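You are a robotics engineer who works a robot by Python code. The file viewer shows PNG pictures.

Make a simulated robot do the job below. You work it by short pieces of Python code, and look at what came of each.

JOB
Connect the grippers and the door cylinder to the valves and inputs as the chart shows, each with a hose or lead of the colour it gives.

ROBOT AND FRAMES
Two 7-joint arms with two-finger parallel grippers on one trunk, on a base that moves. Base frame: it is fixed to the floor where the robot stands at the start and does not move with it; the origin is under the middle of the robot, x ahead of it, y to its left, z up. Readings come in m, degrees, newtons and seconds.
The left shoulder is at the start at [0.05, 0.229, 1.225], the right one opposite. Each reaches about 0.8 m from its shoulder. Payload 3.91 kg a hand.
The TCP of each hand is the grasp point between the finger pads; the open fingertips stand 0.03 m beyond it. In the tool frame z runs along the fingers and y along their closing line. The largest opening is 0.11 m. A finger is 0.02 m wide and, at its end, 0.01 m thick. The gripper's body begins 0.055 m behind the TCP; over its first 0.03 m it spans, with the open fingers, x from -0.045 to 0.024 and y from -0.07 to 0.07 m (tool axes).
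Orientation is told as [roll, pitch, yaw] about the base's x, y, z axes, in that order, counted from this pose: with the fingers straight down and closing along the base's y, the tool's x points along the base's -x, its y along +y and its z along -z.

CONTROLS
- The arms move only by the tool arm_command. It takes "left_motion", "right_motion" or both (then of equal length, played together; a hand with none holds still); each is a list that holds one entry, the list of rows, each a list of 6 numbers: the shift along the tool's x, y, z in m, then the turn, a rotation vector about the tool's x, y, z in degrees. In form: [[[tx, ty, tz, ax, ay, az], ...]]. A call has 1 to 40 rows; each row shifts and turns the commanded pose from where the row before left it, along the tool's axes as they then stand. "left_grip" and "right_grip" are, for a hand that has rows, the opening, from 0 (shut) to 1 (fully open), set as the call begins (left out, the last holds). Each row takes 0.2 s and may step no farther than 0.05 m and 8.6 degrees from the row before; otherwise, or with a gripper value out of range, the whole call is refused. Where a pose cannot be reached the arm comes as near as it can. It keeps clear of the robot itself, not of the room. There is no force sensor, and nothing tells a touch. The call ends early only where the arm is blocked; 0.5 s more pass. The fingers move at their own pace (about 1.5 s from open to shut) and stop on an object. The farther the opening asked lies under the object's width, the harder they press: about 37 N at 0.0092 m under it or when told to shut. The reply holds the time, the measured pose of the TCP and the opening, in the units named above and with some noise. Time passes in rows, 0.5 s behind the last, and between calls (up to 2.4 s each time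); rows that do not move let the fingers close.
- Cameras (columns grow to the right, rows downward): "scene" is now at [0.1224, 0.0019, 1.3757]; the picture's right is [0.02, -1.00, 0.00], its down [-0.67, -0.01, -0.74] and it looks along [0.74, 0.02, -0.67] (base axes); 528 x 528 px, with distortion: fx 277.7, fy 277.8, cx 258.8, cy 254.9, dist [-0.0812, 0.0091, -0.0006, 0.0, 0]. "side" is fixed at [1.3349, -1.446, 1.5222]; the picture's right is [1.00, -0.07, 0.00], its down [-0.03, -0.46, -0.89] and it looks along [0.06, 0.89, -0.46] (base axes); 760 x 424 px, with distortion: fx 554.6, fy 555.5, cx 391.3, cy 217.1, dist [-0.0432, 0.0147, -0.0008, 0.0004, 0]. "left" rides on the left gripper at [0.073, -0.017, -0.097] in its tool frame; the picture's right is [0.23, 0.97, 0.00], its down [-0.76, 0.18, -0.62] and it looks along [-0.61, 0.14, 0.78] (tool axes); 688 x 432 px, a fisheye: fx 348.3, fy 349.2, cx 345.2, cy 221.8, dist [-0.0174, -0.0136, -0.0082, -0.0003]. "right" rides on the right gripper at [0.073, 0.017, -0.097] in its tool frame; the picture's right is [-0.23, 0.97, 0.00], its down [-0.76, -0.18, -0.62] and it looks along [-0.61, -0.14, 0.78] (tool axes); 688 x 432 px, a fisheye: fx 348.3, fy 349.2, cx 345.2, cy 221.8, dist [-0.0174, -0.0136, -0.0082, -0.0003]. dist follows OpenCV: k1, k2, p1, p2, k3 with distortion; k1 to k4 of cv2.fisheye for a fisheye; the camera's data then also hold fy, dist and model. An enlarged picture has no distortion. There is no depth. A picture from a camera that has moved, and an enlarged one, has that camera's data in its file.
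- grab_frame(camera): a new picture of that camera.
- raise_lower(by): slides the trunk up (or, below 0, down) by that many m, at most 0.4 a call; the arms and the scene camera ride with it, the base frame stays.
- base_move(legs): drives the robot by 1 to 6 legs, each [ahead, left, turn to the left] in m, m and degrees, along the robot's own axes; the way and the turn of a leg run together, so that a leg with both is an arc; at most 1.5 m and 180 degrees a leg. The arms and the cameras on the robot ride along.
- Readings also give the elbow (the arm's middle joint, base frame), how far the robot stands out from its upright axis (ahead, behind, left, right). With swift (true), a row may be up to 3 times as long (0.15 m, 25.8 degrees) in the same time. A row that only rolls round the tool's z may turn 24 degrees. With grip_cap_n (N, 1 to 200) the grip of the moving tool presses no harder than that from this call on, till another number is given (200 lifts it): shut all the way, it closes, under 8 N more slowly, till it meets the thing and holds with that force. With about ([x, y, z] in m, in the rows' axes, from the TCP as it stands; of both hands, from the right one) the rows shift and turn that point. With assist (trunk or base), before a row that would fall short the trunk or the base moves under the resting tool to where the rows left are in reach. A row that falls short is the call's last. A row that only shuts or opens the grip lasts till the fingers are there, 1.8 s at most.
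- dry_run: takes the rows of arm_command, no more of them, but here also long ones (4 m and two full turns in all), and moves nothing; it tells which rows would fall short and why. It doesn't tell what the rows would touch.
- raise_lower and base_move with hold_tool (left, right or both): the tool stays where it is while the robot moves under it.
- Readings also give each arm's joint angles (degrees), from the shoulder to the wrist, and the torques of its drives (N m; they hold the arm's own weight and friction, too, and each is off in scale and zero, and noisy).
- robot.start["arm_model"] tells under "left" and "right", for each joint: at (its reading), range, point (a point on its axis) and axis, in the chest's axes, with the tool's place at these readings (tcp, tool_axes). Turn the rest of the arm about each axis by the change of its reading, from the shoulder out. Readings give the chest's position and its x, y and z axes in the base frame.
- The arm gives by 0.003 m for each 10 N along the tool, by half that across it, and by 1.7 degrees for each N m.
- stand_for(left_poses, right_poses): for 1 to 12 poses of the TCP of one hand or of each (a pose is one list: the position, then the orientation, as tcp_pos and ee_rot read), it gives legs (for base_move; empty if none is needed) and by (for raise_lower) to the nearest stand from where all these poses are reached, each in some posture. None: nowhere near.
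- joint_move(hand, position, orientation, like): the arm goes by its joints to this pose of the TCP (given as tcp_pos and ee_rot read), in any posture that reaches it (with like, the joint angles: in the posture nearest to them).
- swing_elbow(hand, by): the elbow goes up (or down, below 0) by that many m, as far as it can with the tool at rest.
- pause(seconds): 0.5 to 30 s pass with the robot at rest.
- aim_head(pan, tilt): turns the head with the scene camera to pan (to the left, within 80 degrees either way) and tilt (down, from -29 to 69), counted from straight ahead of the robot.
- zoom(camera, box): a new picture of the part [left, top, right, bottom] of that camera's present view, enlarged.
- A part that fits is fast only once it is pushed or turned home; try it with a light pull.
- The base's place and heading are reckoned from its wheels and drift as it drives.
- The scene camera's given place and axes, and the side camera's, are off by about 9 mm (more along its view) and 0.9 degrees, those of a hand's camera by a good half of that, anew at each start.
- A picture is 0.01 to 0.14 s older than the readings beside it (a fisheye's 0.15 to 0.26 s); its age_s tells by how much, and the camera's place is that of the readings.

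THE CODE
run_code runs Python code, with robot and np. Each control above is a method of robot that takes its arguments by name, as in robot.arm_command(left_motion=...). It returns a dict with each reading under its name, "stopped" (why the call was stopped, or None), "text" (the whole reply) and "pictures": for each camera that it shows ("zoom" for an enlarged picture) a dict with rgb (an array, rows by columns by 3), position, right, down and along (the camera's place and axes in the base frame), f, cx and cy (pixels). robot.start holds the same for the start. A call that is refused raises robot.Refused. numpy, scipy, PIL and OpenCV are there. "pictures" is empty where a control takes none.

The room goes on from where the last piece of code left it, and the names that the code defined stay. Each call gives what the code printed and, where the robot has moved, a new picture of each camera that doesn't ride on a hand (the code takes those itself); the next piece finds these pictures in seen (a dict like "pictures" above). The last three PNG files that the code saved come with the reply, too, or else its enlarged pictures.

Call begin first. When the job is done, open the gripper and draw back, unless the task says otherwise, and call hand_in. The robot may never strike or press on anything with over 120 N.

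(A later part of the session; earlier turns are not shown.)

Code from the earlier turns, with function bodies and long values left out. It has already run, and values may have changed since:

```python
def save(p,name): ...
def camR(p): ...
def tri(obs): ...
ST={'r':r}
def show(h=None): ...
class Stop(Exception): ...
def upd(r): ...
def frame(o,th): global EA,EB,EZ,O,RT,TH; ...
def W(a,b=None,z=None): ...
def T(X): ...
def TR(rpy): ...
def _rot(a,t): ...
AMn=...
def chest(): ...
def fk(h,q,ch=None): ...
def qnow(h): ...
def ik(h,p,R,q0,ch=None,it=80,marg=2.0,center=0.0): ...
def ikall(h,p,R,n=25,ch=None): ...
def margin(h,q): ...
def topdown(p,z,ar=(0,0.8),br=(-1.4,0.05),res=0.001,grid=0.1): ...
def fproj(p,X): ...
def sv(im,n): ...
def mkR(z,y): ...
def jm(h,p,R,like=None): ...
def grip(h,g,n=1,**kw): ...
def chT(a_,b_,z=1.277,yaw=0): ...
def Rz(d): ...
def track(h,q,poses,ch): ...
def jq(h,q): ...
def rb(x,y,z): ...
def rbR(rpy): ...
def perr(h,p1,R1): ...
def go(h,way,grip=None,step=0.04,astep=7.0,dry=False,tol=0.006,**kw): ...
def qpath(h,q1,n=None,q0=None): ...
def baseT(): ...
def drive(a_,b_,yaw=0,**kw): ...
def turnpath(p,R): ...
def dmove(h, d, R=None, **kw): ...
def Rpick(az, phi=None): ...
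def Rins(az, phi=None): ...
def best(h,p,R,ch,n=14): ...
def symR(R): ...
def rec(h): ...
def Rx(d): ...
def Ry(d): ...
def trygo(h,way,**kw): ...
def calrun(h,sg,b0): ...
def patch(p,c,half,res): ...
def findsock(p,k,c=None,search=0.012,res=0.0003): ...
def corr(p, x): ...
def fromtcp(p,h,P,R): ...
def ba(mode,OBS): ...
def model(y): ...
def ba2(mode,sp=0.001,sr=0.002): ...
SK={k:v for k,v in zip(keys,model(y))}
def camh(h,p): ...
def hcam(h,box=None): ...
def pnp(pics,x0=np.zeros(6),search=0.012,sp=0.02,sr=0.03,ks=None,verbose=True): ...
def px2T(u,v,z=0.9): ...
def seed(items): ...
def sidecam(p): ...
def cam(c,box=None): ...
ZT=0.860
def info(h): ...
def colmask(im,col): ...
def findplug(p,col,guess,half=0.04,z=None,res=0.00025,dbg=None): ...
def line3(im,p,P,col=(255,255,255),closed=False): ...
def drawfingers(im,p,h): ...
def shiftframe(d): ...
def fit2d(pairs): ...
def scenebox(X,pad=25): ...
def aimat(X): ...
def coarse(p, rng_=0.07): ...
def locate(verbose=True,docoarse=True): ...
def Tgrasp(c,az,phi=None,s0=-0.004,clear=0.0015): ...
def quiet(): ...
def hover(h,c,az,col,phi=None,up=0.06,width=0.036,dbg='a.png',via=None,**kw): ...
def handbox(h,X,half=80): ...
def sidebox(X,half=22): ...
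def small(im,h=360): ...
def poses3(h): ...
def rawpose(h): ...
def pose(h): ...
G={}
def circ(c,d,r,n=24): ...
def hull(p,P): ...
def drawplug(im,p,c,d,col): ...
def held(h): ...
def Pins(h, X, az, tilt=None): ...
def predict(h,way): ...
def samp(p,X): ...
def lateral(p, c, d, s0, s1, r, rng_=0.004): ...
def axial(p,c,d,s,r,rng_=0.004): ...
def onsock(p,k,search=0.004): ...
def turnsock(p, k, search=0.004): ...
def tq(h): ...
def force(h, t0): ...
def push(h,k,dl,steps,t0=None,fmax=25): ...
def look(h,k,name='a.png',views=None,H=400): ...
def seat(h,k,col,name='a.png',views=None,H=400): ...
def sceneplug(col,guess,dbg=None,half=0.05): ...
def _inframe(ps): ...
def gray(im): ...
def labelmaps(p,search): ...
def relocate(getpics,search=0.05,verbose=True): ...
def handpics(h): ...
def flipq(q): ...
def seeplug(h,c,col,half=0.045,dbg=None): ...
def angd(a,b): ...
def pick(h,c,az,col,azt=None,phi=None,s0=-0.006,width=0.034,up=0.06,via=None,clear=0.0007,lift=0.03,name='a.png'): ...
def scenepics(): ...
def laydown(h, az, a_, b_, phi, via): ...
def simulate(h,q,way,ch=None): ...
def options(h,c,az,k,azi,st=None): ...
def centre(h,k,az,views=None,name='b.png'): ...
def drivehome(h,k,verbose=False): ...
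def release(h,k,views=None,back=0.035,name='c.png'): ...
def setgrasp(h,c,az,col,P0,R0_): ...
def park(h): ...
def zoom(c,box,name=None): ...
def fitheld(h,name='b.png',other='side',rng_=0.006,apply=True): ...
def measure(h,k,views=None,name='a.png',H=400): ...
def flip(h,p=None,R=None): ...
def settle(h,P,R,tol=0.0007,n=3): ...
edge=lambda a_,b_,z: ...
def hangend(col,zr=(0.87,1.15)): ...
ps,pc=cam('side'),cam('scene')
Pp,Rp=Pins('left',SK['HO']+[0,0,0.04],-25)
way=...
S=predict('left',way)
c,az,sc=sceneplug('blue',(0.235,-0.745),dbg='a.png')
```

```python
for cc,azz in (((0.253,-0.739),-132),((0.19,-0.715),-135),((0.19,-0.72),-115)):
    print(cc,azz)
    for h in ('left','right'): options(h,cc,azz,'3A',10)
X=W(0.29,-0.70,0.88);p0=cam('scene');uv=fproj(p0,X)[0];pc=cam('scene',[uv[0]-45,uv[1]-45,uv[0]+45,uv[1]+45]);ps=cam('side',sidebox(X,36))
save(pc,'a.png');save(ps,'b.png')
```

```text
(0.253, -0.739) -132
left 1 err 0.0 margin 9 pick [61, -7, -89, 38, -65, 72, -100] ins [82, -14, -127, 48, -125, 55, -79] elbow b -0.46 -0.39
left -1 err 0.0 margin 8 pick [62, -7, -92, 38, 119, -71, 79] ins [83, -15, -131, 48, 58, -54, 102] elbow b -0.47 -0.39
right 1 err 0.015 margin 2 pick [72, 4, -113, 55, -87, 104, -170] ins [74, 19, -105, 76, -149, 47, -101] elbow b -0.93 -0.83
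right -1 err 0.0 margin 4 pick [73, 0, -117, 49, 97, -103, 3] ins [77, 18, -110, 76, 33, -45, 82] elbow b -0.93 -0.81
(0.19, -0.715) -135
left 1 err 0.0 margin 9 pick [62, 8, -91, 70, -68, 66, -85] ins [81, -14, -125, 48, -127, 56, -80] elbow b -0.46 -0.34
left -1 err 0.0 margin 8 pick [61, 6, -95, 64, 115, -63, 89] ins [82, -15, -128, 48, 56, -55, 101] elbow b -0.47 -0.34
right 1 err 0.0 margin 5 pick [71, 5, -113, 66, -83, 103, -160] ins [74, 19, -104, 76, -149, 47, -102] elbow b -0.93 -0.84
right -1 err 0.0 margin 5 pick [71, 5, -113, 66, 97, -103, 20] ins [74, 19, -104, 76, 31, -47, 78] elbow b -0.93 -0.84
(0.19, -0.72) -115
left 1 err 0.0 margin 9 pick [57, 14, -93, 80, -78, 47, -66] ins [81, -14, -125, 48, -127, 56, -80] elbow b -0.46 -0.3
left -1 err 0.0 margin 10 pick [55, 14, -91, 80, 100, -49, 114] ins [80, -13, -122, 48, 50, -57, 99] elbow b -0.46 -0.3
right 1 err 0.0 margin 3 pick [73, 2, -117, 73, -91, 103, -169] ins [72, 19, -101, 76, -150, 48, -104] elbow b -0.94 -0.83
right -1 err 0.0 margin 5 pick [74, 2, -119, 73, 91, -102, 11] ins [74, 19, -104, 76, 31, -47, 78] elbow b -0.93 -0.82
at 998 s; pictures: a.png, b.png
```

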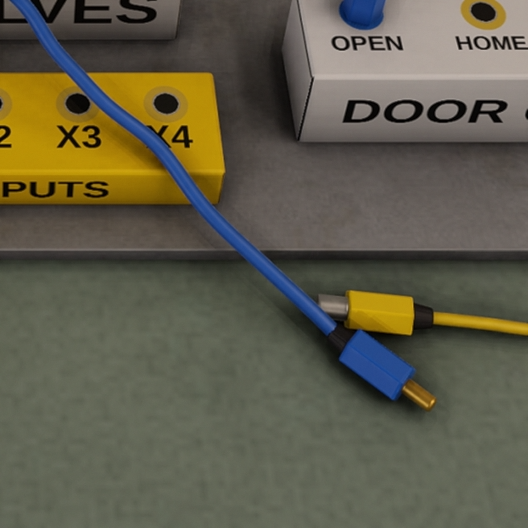

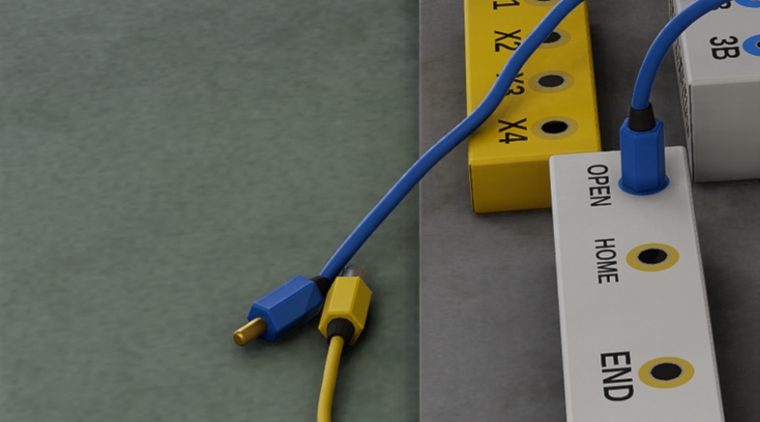

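```python
def ray(p,uv):
    d=camR(p)@np.array([(uv[0]-p['cx'])/p['f'],(uv[1]-p['cy'])/p['f'],1.]);return p['position'],d/np.linalg.norm(d)
def match(pc,uv,ps,poly):
    poly=np.array(poly,float);pts=np.concatenate([np.linspace(poly[i],poly[i+1],20) for i in range(len(poly)-1)])
    o1,d1=ray(pc,uv);best=None
    for q in pts:
        o2,d2=ray(ps,q);n=np.cross(d1,d2);e=abs((o2-o1)@n)/np.linalg.norm(n)
        if best is None or e<best[0]:
            t=np.linalg.lstsq(np.c_[d1,-d2],o2-o1,rcond=None)[0];best=(e,T(o1+t[0]*d1))
    return best
poly=[(327,278),(385,208),(425,162),(480,116),(520,55),(570,3)]
for uv in [(330,326),(285,288),(250,255),(205,213),(160,150),(110,110)]: print(uv,match(pc,uv,ps,poly))
info('right')
```

```text
(330, 326) (np.float64(0.00016076698787966738), array([ 0.268, -0.725,  0.868]))
(285, 288) (np.float64(9.639620993900206e-05), array([ 0.281, -0.709,  0.874]))
(250, 255) (np.float64(0.0002867389060139885), array([ 0.292, -0.696,  0.88 ]))
(205, 213) (np.float64(0.00017052599565410743), array([ 0.306, -0.679,  0.888]))
(160, 150) (np.float64(7.647551065288524e-05), array([ 0.328, -0.663,  0.898]))
(110, 110) (np.float64(0.00030346027752558544), array([ 0.34 , -0.643,  0.907]))
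right T [ 0.168 -1.051  1.221] z [ 0.26  0.05 -0.97] w 0.0214 q [94, 100, -69, 118, 99, -97, 10] elb [-0.148 -1.138  1.285]
at 998 s; pictures: none, as the robot has not moved
```

```python
R=Rins(50,15);tip=np.array([0.296,-0.691,0.8755]);P=tip-0.03*R[:,2]+[0,0,0.001]
way=[(W(0.22,-0.85,1.10),RT@Rins(30,15)),(W(P+[0,0,0.08]),RT@R),(W(P+[0,0,0.025]),RT@R)]
S=predict('right',way);print(S[-1].round(2))
trygo('right',way,grip=0.026/0.11);upd(robot.pause(seconds=0.5))
X=W(0.295,-0.692,0.89);a=cam('right',handbox('right',X,110));b=cam('side',sidebox(X,30));sv(np.hstack([small(a['rgb'],400),small(b['rgb'],400)]),'a.png')
```

```text
[ 67.95  36.27 -92.89 101.2   64.13 -63.95  19.17   0.     0.13  -1.     1.18]
at 1002 s; pictures: scene, side, a.png
```

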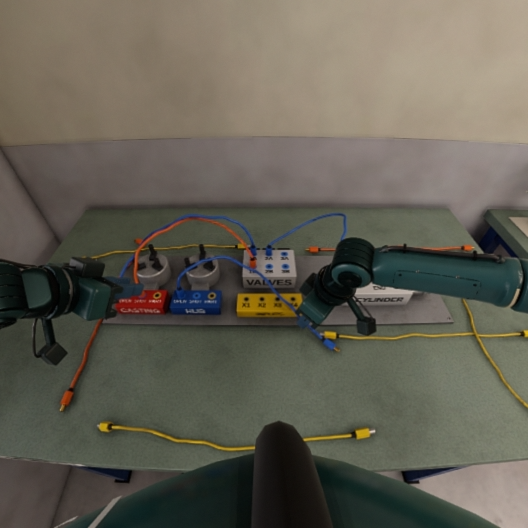

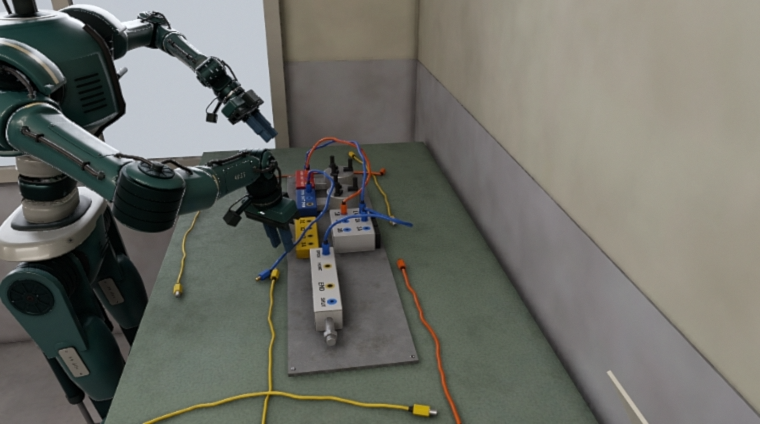

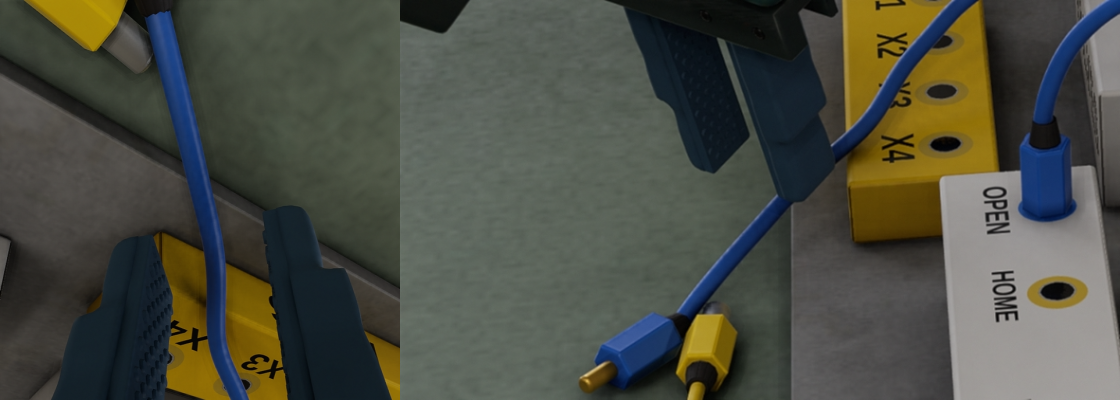

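```python
go('right',[(W(P),RT@R)],step=0.006);grip('right',0.008/0.11);info('right')
R2=Rins(40,15);P2=np.array([0.235,-0.668,0.869])-0.03*R2[:,2]
go('right',[(W(P+[-0.025,0.012,-0.002]),RT@R),(W(P2),RT@R2)],step=0.006,astep=2);grip('right',0.026/0.11)
go('right',[(W(P2+[0,0,0.09]),RT@R2),(W(0.2,-0.95,1.12),RT@Rins(20,15))],step=0.025)
c,az,sc=sceneplug('blue',(0.20,-0.715),dbg='a.png',half=0.06);print(c,az,sc)
```

```text
right T [ 0.29  -0.698  0.907] z [ 0.17  0.19 -0.97] w 0.0074 q [66, 36, -94, 99, 62, -62, 19] elb [ 0.126 -0.994  1.17 ]
[ 0.213 -0.709  0.867] -36.0 0.96969074010849
at 1012 s; pictures: scene, side, a.png
```

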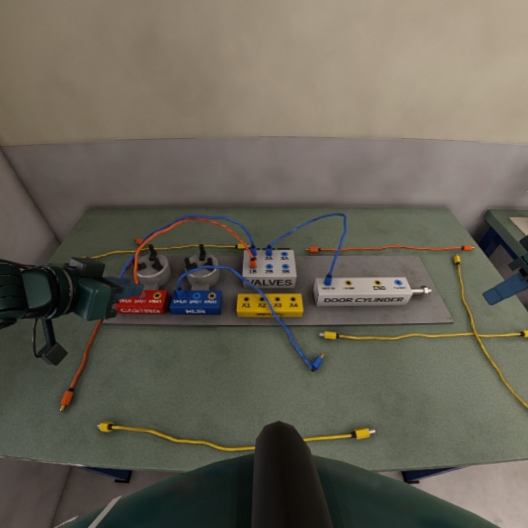

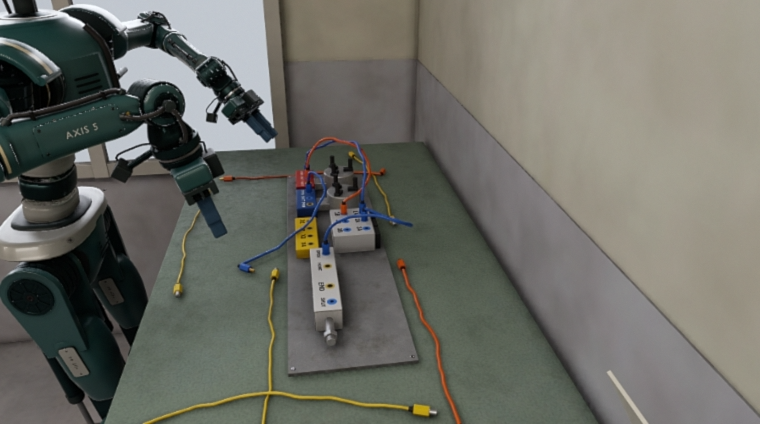

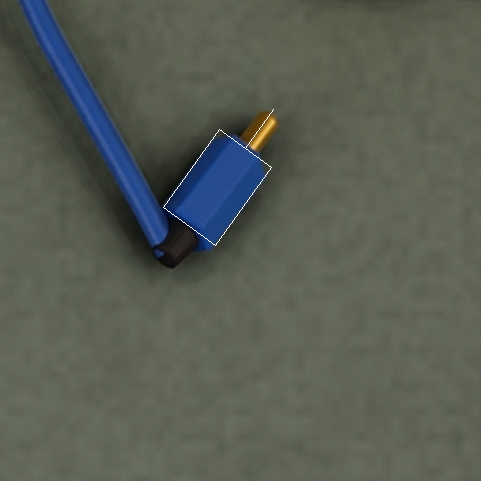

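```python
X=W(0.213,-0.709,0.87);save(cam('side',sidebox(X,20)),'a.png')
for hh in (144,-36):
    R=Rins(hh,0);way=[(W(0.22,-0.80,1.05),RT@Rins((20+hh)/2,5)),(W(0.219,-0.713,0.96),RT@R),(W(0.219,-0.713,0.892),RT@R),(W(0.19,-0.72,0.895),RT@Rins(hh-80,0))]
    S=predict('right',way);print(hh);print(S[::3].round(2))
```

```text
144
[[ 77.65  86.43 -73.27 128.48  88.13 -80.48  14.26   0.    -0.07  -1.14   1.28]
 [ 75.99  74.69 -75.78 127.41  85.91 -82.7    1.05   0.    -0.01  -1.12   1.26]
 [ 75.08  61.39 -79.21 123.63  83.58 -85.78 -12.91   0.     0.05  -1.09   1.24]
 [ 73.64  51.9  -83.33 120.12  79.62 -86.06 -29.92   0.     0.09  -1.06   1.22]
 [ 72.16  44.35 -87.93 116.71  74.87 -84.73 -48.23   0.     0.11  -1.03   1.21]
 [ 71.11  36.64 -92.87 112.22  70.49 -82.86 -66.84   0.     0.13  -1.     1.19]
 [ 64.82  34.41 -96.92 105.27  63.67 -75.94 -68.58   0.     0.13  -0.99   1.16]
 [ 61.84  35.53 -93.9  107.29  61.58 -78.21 -44.48   0.     0.12  -0.99   1.15]
 [ 58.6   36.53 -90.68 109.27  59.48 -80.55 -20.55   0.     0.11  -1.     1.14]
 [ 55.1   37.38 -87.28 111.21  57.36 -82.96   3.19   0.     0.1   -1.     1.13]]
-36
[[ 77.49  84.61 -73.47 129.65  85.35 -81.94  29.73   0.    -0.06  -1.14   1.27]
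 [ 75.36  66.74 -77.24 128.88  78.1  -88.33  59.93   0.     0.03  -1.11   1.25]
 [ 71.94  50.84 -81.11 122.81  73.69 -91.13  84.37   0.     0.09  -1.06   1.22]
 [ 65.97  39.99 -83.92 115.34  68.38 -89.25 104.9    0.     0.12  -1.01   1.18]
 [ 59.95  35.44 -87.36 107.88  62.09 -83.52 109.45   0.     0.12  -0.99   1.15]
 [ 55.83  35.24 -86.4  106.61  58.56 -82.59 124.54   0.     0.11  -0.99   1.13]
 [ 52.28  35.93 -82.88 108.61  56.36 -85.03 148.21   0.     0.1   -1.     1.12]
 [ 45.25  35.85 -75.33 110.57  52.33 -89.74 170.     0.     0.08  -1.     1.1 ]]
at 1012 s; pictures: a.png
```

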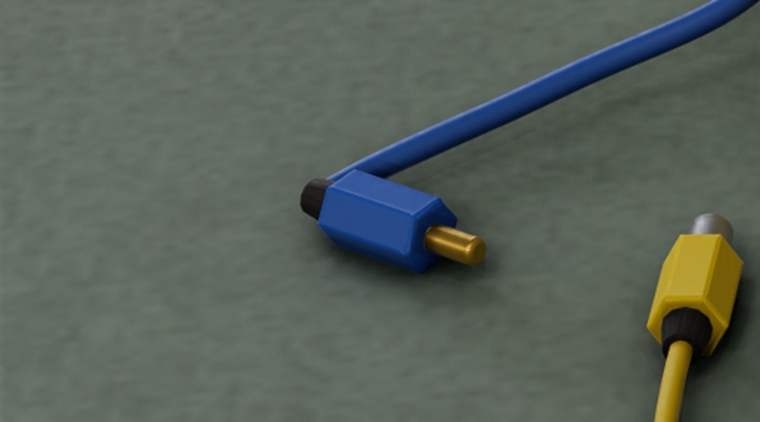

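```python
def u(az): return np.array([np.cos(np.radians(az)),np.sin(np.radians(az)),0])
def reorient(h,c,az,col,az2,c2,via=[],s=0.007,sign=0):
    Rv=lambda a:RT@Rpick(a+sign,90)
    P=np.r_[c[:2],ZT+0.032]+s*u(az)
    go(h,via+[(W(P+[0,0,0.05]),Rv(az))],grip=0.026/0.11)
    c1,az1,sc=seeplug(h,c,col,dbg='d.png');print(c1,az1,sc)
    if sc<0.8 or abs(angd(az1,az))>20: raise Stop('plug?')
    P=np.r_[c1[:2],ZT+0.032]+s*u(az1)
    go(h,[(W(P+[0,0,0.02]),Rv(az1))],step=0.015);go(h,[(W(P),Rv(az1))],step=0.006);settle(h,W(P),Rv(az1),tol=0.001,n=2)
    grip(h,0,grip_cap_n=15);print('w',ST['r'][h+'_gripper_width'])
    P2=np.r_[c2[:2],ZT+0.032]+s*u(az2);d=angd(az2,az1);n=4
    way=[(W(P+[0,0,0.006]),Rv(az1))]+[(W(P+(P2-P)*t+[0,0,0.006]),Rv(az1+d*t)) for t in np.linspace(0,1,n+1)[1:]]+[(W(P2),Rv(az2))]
    go(h,way,step=0.008,astep=6);grip(h,0.028/0.11,grip_cap_n=200);go(h,[(W(P2+[0,0,0.06]),Rv(az2))],step=0.015)
    return seeplug(h,np.array(c2),col,dbg='a.png')
print(angd(-125,-36))
c,az,sc=reorient('right',np.array([0.213,-0.709]),-36,'blue',-125,np.array([0.182,-0.716]),via=[(W(0.22,-0.80,1.05),RT@Rins(82,5))]);print(c,az,sc)
```

```text
-89
[ 0.211 -0.708  0.867] -36.0 0.9563048481941223
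w 0.0148
[ 0.189 -0.714  0.867] -135.0 0.997917890548706
at 1026 s; pictures: scene, side, d.png, a.png
```

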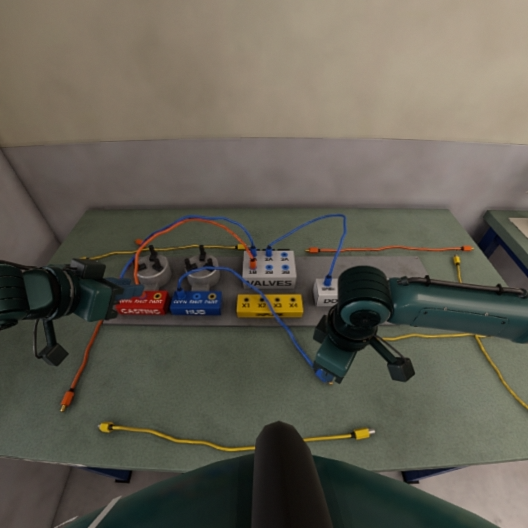

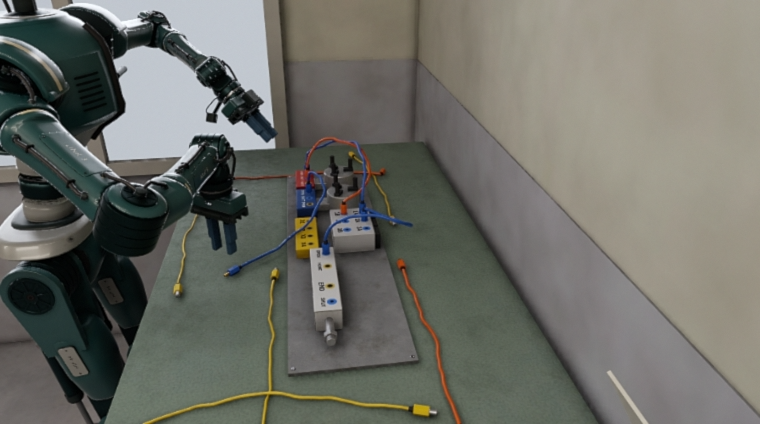

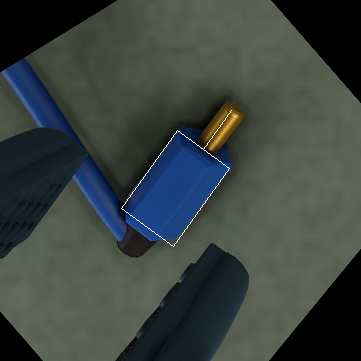

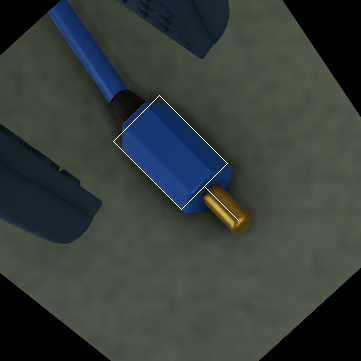

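```python
P,R=Tgrasp(c,az,s0=-0.006)
way=[(W(P+[0,0,0.10]),RT@Rpick(az,70)),(W(P+[0,0,0.06]),RT@R),(W(P),RT@R)]
S=predict('right',way);print(S.round(2));print(go('right',way,dry=True)['text'][:300]);print(AMn['right']['rg'])
```

```text
[[  61.78   34.29  -83.21  114.83   68.42  -96.9    27.39    0.      0.13   -0.99    1.16]
 [  64.12   29.16  -82.6   108.53   73.89 -103.25   30.04    0.      0.14   -0.96    1.16]
 [  66.15   24.25  -82.24  101.54   78.86 -109.05   32.36    0.      0.16   -0.94    1.17]
 [  65.98   19.91  -84.85   93.59   81.32 -113.     30.64    0.      0.16   -0.92    1.16]
 [  69.36   15.39  -92.8    84.94   87.6  -113.     28.74    0.      0.17   -0.89    1.17]
 [  72.13    9.83 -101.6    75.41   94.56 -113.     25.49    0.      0.18   -0.86    1.18]
 [  69.46    8.21 -103.32   71.11   92.13 -110.46   23.01    0.      0.18   -0.85    1.17]
 [  66.7     6.26 -104.94   66.03   89.93 -107.88   20.28    0.      0.17   -0.84    1.15]]
every row is in reach
[[ -66.  170.]
 [ -23.  147.]
 [-147.  147.]
 [   2.  144.]
 [-164.  164.]
 [-115.  115.]
 [-172.  172.]]
at 1026 s; pictures: scene, side
```

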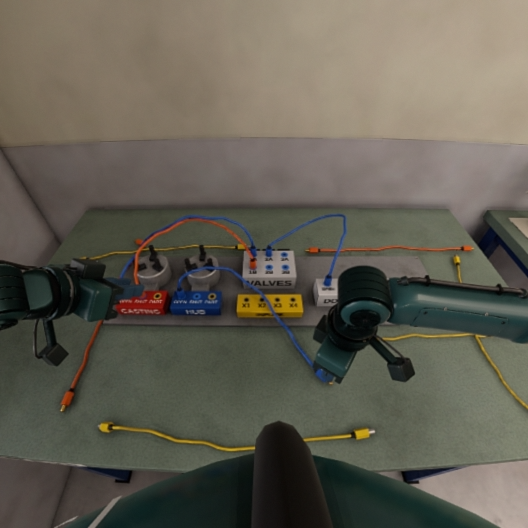

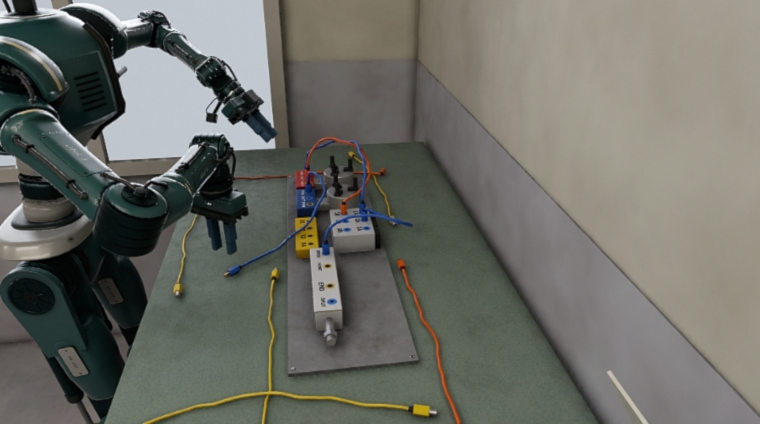

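```python
park('left')
P,R=Tgrasp(c,az,50,s0=-0.006)
pick('right',c,az,'blue',phi=50,up=0.045,via=[(W(P+[0,0,0.07]),RT@Rpick(az,70))])
```

```text
plug [ 0.188 -0.715] -136.0 1.11
off mm [-0.5  0.3 -0. ] width 0.0146
right T [ 0.201 -0.701  0.92 ] z [-0.47 -0.45 -0.76] w 0.0145 q [73, 11, -106, 77, 94, -104, 26] elb [ 0.18  -0.874  1.178]
at 1035 s; pictures: scene, side, a.png
```

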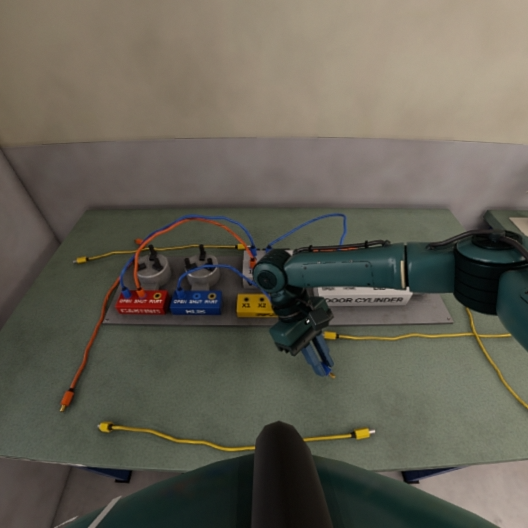

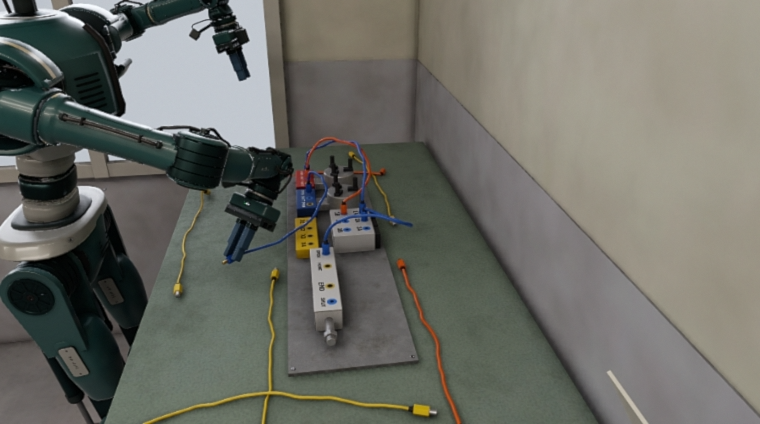

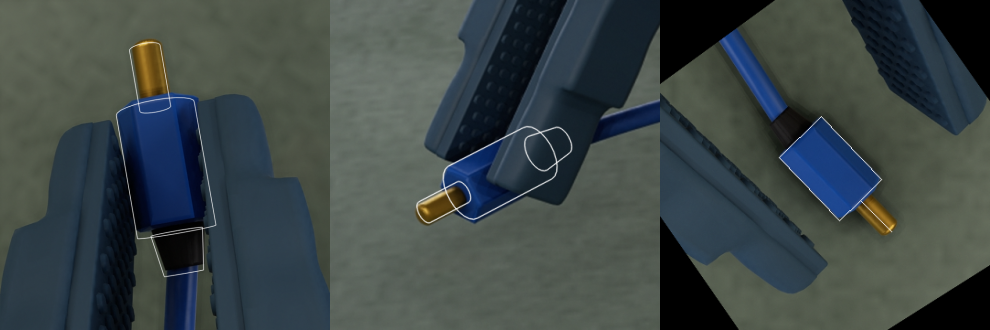

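```python
Pp,Rp=Pins('right',SK['3A']+[0,0,0.035],8)
way=[(W(0.22,-0.70,0.97),RT@Rpick(-136,75)),(W(0.29,-0.69,1.03),RT@Rins(35,15)),(W(0.41,-0.67,1.04),RT@Rins(15,45)),(Pp,Rp)]
S=predict('right',way);print(S[::3].round(2))
trygo('right',way,step=0.02,astep=4);info('right');fitheld('right',apply=False)
```

```text
[[  75.41   16.17 -103.82   85.86   91.91  -99.65   28.33    0.      0.18   -0.9     1.2 ]
 [  80.6    28.74  -97.94  103.41   82.81  -86.38   33.99    0.      0.17   -0.96    1.23]
 [  82.12   36.75  -92.73  109.83   71.83  -73.57   40.37    0.      0.15   -1.      1.24]
 [  79.23   34.9   -92.04  105.19   51.77  -64.5    55.19    0.      0.15   -0.99    1.23]
 [  73.84   28.79  -91.36   94.78   31.51  -59.28   69.77    0.      0.16   -0.96    1.2 ]]
right T [ 0.457 -0.659  0.991] z [ 0.76  0.11 -0.64] w 0.0146 q [70, 23, -92, 84, 23, -56, 75] elb [ 0.166 -0.93   1.178]
held: c [-1.9  0.4 28.9] was [-2.4  0.  28.2] phi 50.0 was 49.8 side tilt -0.1
at 1042 s; pictures: scene, side, b.png
```

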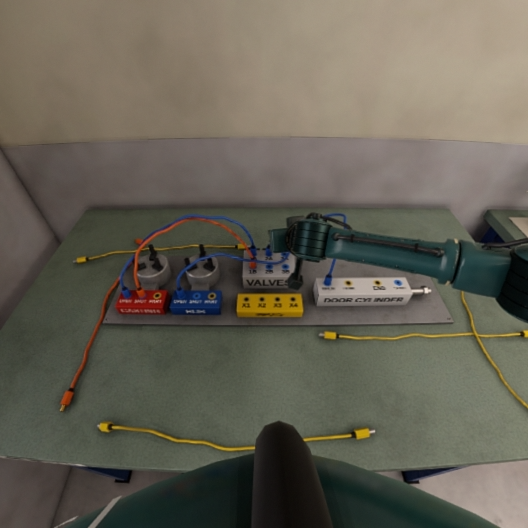

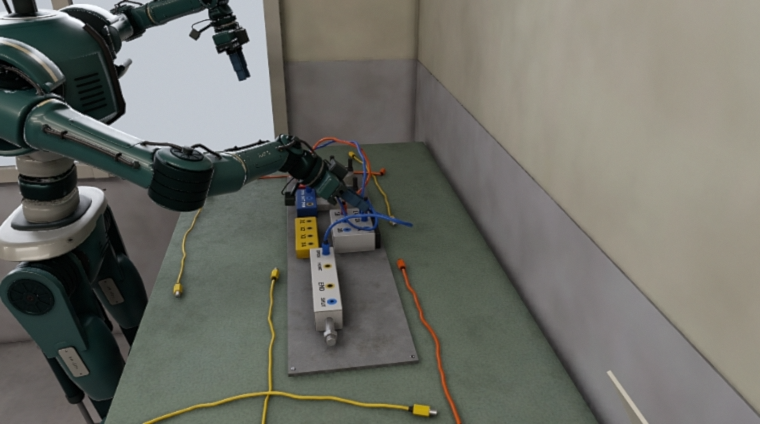

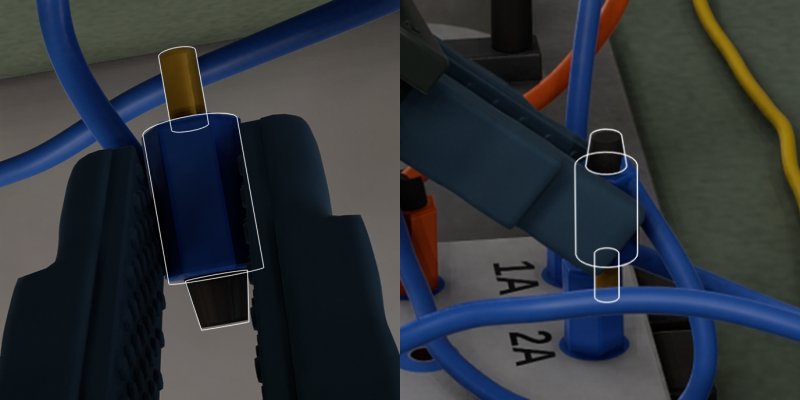

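```python
X=W(0.44,-0.60,0.95);p0=cam('scene');uv=fproj(p0,X)[0];pc=cam('scene',[uv[0]-85,uv[1]-70,uv[0]+55,uv[1]+70]);ps=cam('side',sidebox(X,45))
save(pc,'a.png');save(ps,'b.png');save(cam('right'),'c.png')
```

```text
at 1042 s; pictures: a.png, b.png, c.png
```

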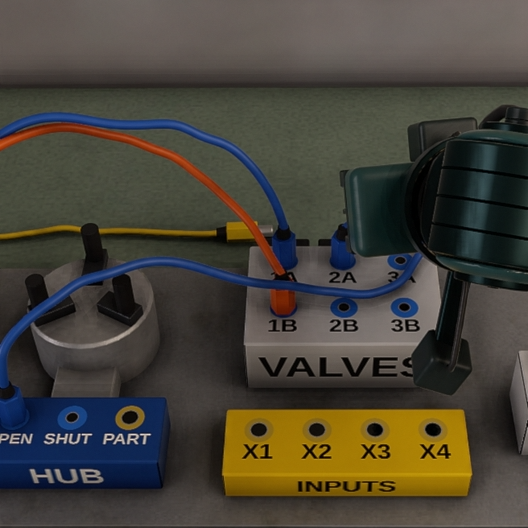

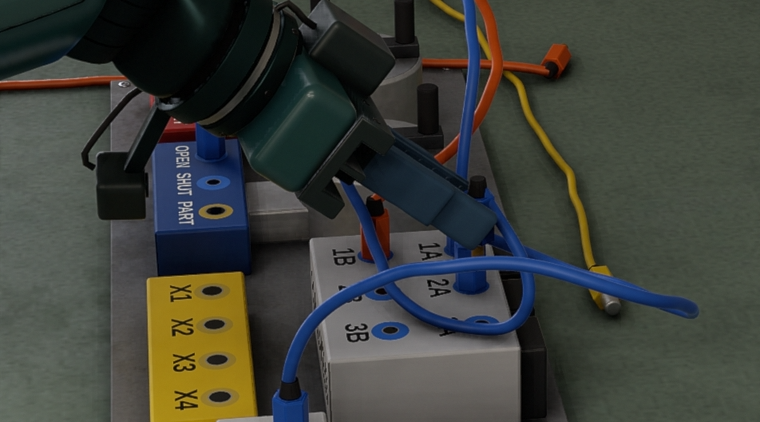

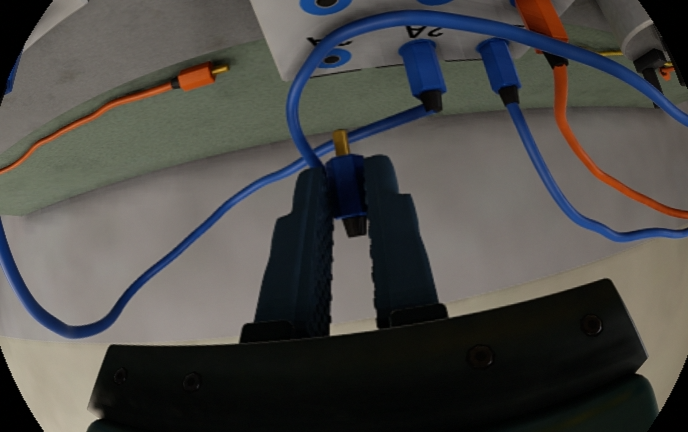

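```python
way=[(W(0.46,-0.655,1.08),RT@Rins(15,45)),(W(0.47,-0.655,1.17),RT@Rins(55,35)),(W(0.49,-0.655,1.20),RT@Rins(75,25))]
S=predict('right',way);print(S[::3].round(2))
trygo('right',way,step=0.015,astep=4);upd(robot.pause(seconds=1));info('right')
save(cam('side',[250,60,470,260]),'a.png');save(cam('right'),'c.png')
```

```text
[[ 73.6   24.18 -90.71  86.17  30.54 -57.25  69.68   0.     0.17  -0.94   1.2 ]
 [ 83.59  26.92 -88.24  86.34  54.54 -55.65  45.94   0.     0.17  -0.95   1.25]
 [ 89.31  26.   -83.97  74.59  86.35 -58.42   1.6    0.     0.18  -0.95   1.28]
 [ 94.03  14.13 -80.04  48.13 101.26 -77.07 -34.83   0.     0.19  -0.89   1.3 ]]
right T [ 0.489 -0.654  1.201] z [ 0.11  0.41 -0.9 ] w 0.0145 q [96, 7, -78, 35, 101, -84, -47] elb [ 0.2   -0.848  1.314]
at 1048 s; pictures: scene, side, a.png, c.png
```

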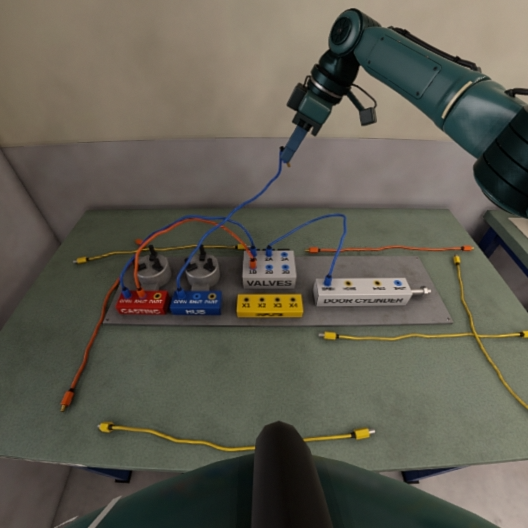

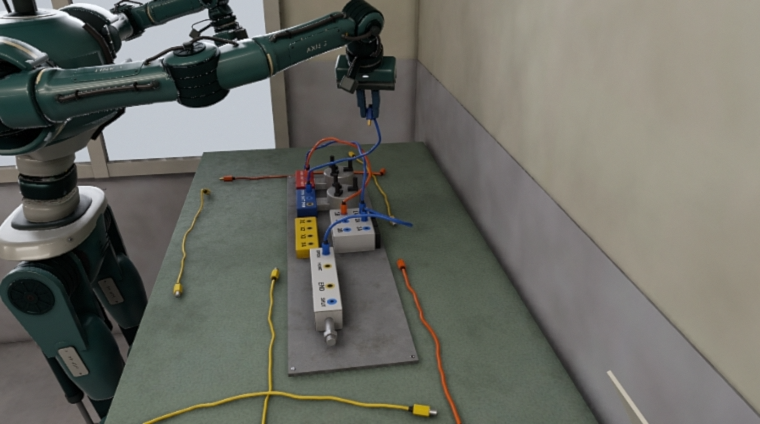

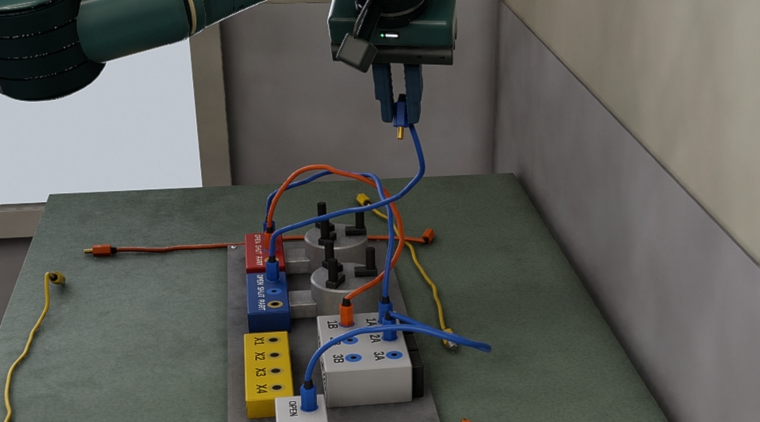

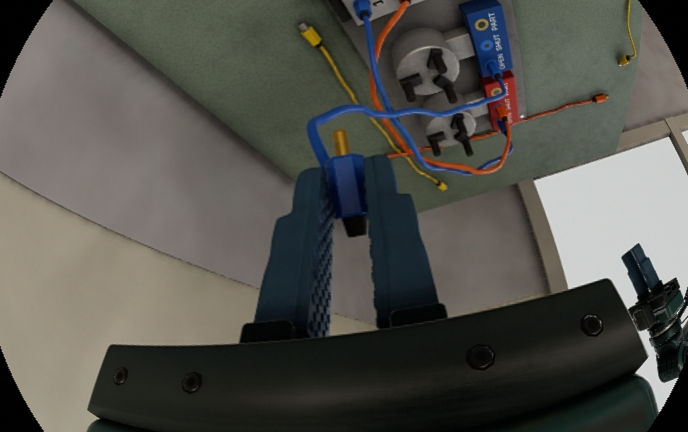

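```python
way=[(W(0.54,-0.645,1.15),RT@Rins(55,45)),(W(0.565,-0.64,1.08),RT@Rins(40,50)),(W(0.545,-0.645,1.04),RT@Rins(30,50))]
S=predict('right',way);print(S[::3].round(2))
trygo('right',way,step=0.012,astep=4);upd(robot.pause(seconds=1));info('right')
save(cam('side',[270,110,450,260]),'a.png');save(cam('right'),'c.png')
```

```text
[[ 93.01   9.39 -76.97  37.69 100.75 -77.57 -42.6    0.     0.2   -0.86   1.3 ]
 [ 84.91  13.61 -74.96  44.24  98.34 -55.98 -31.43   0.     0.19  -0.88   1.26]
 [ 78.78  12.18 -80.97  44.81  87.6  -37.54 -13.08   0.     0.19  -0.88   1.22]]
right T [ 0.545 -0.645  1.041] z [ 0.66  0.39 -0.64] w 0.0145 q [78, 16, -92, 57, 66, -31, 21] elb [ 0.183 -0.899  1.217]
at 1053 s; pictures: scene, side, a.png, c.png
```

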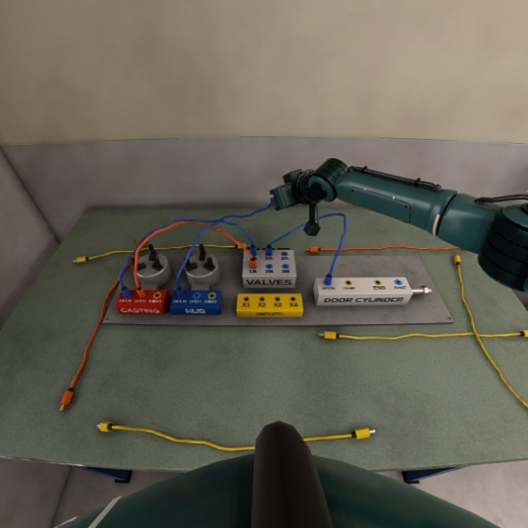

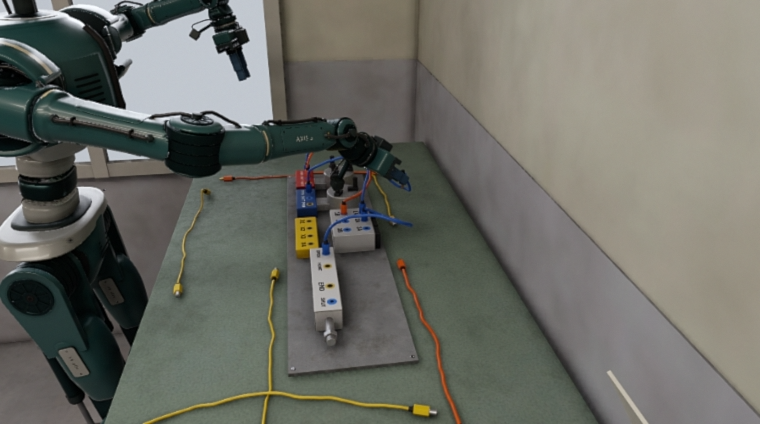

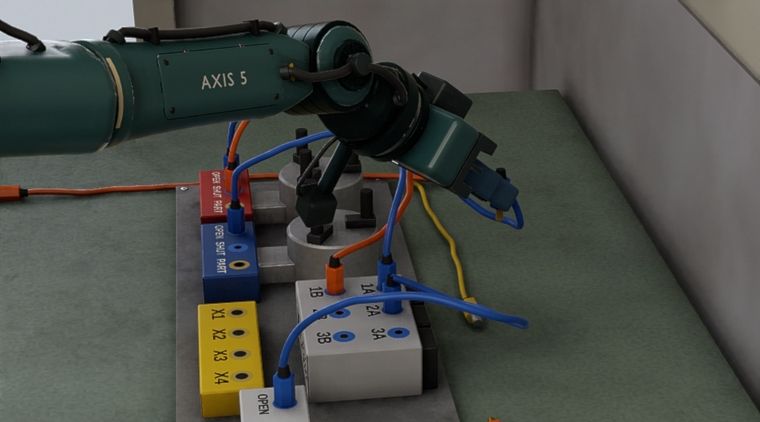

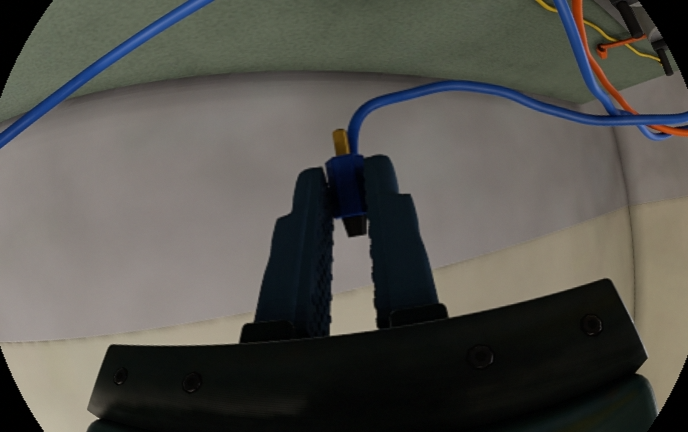

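```python
Pp,Rp=Pins('right',SK['3A']+[0,0,0.03],15)
way=[(W(0.50,-0.655,1.015),RT@Rins(22,50)),(Pp,Rp)]
trygo('right',way,step=0.01,astep=3);upd(robot.pause(seconds=1));info('right')
save(cam('side',[270,130,450,260]),'a.png');save(cam('right'),'c.png')
```

```text
right T [ 0.46  -0.661  0.985] z [ 0.74  0.2  -0.64] w 0.0145 q [69, 25, -91, 83, 26, -49, 68] elb [ 0.156 -0.944  1.174]
at 1056 s; pictures: scene, side, a.png, c.png
```

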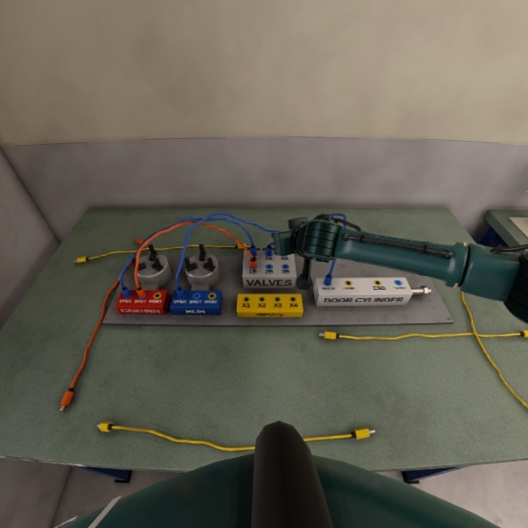

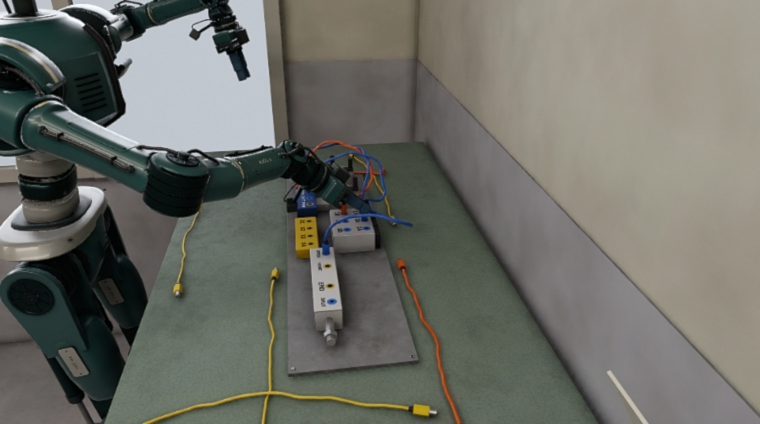

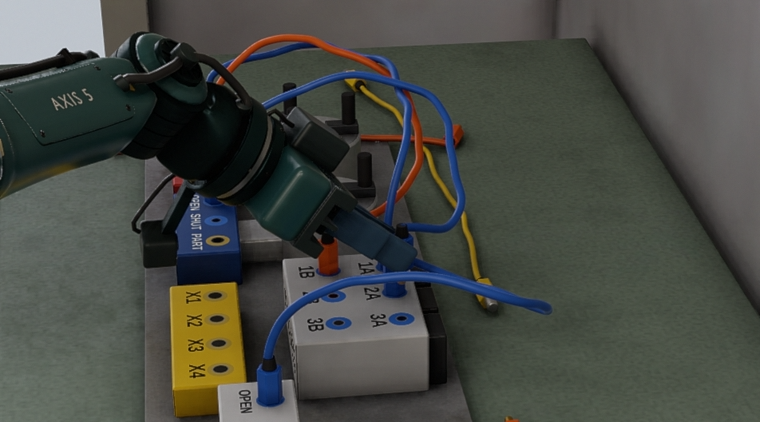

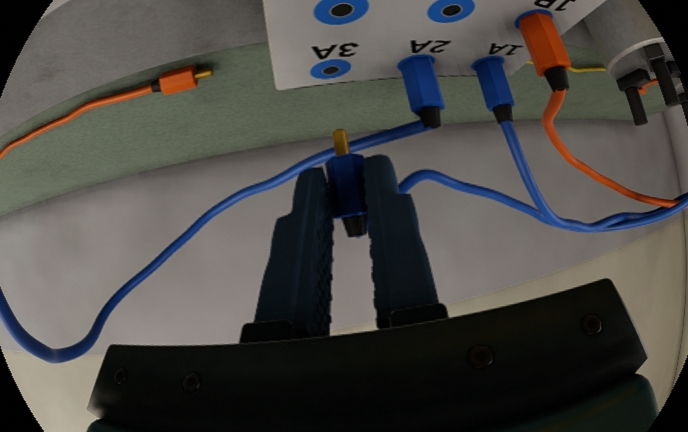

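```python
centre('right','3A',15)
```

```text
right port None;Traceback (most recent call last):
  File "code164", line 1, in <module>
    centre('right','3A',15)
    ~~~~~~^^^^^^^^^^^^^^^^^
  File "code104", line 26, in centre
    err,dl=measure(h,k,views,name)
           ~~~~~~~^^^^^^^^^^^^^^^^
  File "code118", line 12, in measure
    p,sh=turnsock(p,k);ps.append(p)
         ~~~~~~~~^^^^^
  File "code71", line 32, in turnsock
    q=dict(p);q['position']=np.array(p['position'])+(b-a)*L;return q,RT.T@((b-a)*L)
                                                                     ~~~~^^~~~~~~~~
ValueError: matmul: Input operand 1 has a mismatch in its core dimension 0, with gufunc signature (n?,k),(k,m?)->(n?,m?) (size 2 is different from 3)
at 1058 s; pictures: scene, side, 1333_zoom.png, 1334_zoom.png
```

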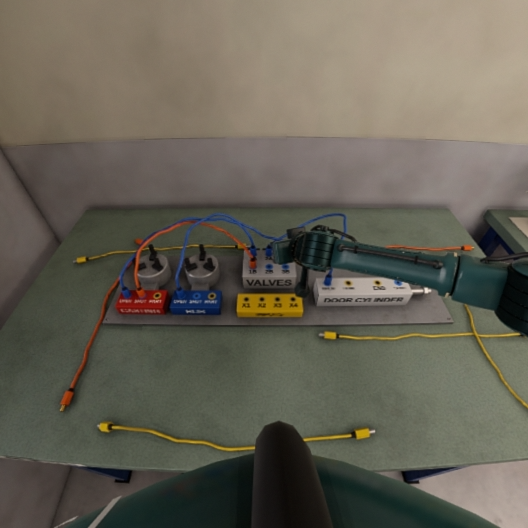

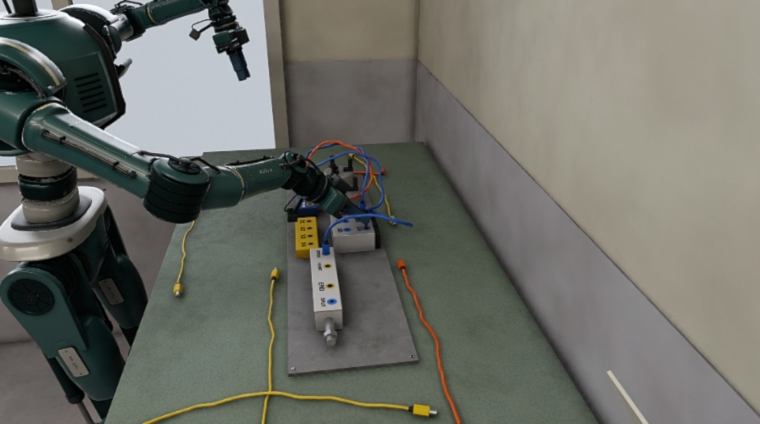

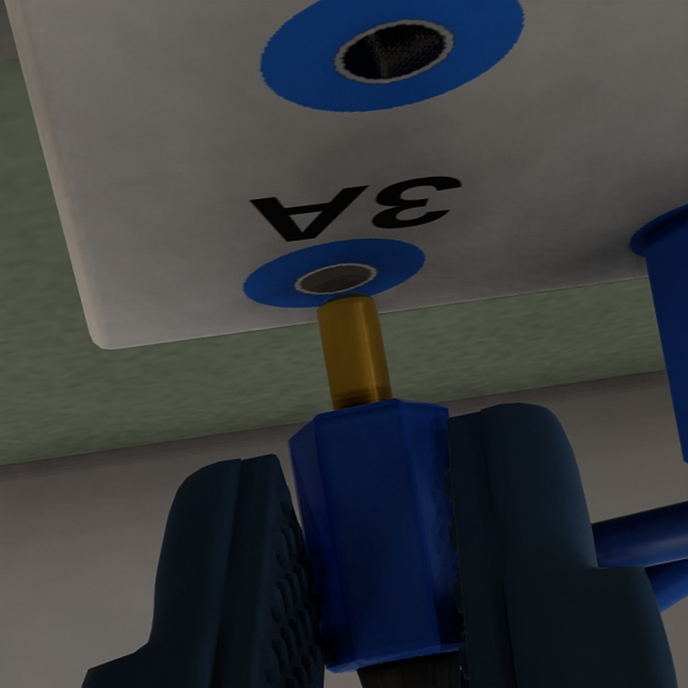

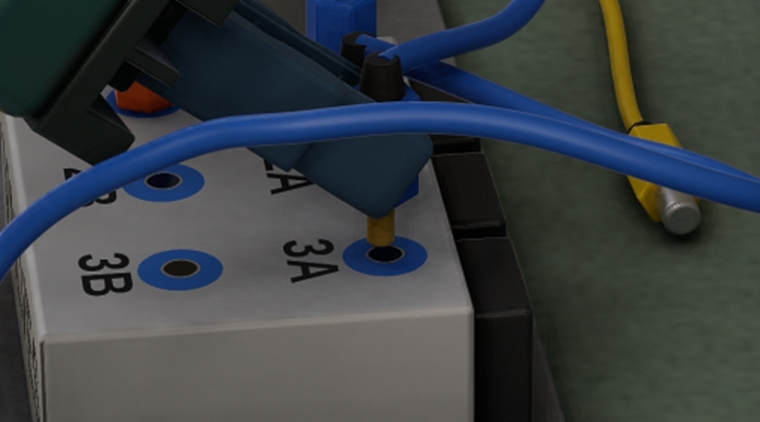

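```python
import linecache, re
src=''.join(linecache.getlines('code2'));i=src.index('def ray(');j=src.index('\ndef ',i);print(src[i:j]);exec(src[i:j],globals())
def uvec(az): return np.array([np.cos(np.radians(az)),np.sin(np.radians(az)),0])
def match(pc,uv,ps,poly):
    poly=np.array(poly,float);pts=np.concatenate([np.linspace(poly[i],poly[i+1],20) for i in range(len(poly)-1)])
    o1,d1=pc['position'],ray(pc,uv);best=None
    for q in pts:
        o2,d2=ps['position'],ray(ps,q);n=np.cross(d1,d2);e=abs((o2-o1)@n)/np.linalg.norm(n)
        if best is None or e<best[0]:
            t=np.linalg.lstsq(np.c_[d1,-d2],o2-o1,rcond=None)[0];best=(e,T(o1+t[0]*d1))
    return best
centre('right','3A',15)
```

```text
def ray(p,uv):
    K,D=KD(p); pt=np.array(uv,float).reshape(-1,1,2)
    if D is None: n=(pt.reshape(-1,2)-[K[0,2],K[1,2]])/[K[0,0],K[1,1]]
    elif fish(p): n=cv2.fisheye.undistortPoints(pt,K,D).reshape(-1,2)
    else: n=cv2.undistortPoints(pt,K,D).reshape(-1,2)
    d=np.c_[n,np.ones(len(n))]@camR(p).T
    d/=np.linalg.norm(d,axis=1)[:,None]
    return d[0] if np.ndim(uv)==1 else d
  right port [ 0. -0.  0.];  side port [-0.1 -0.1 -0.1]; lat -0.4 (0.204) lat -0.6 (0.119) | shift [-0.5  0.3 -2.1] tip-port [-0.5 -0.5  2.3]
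at 1059 s; pictures: scene, side, b.png
```

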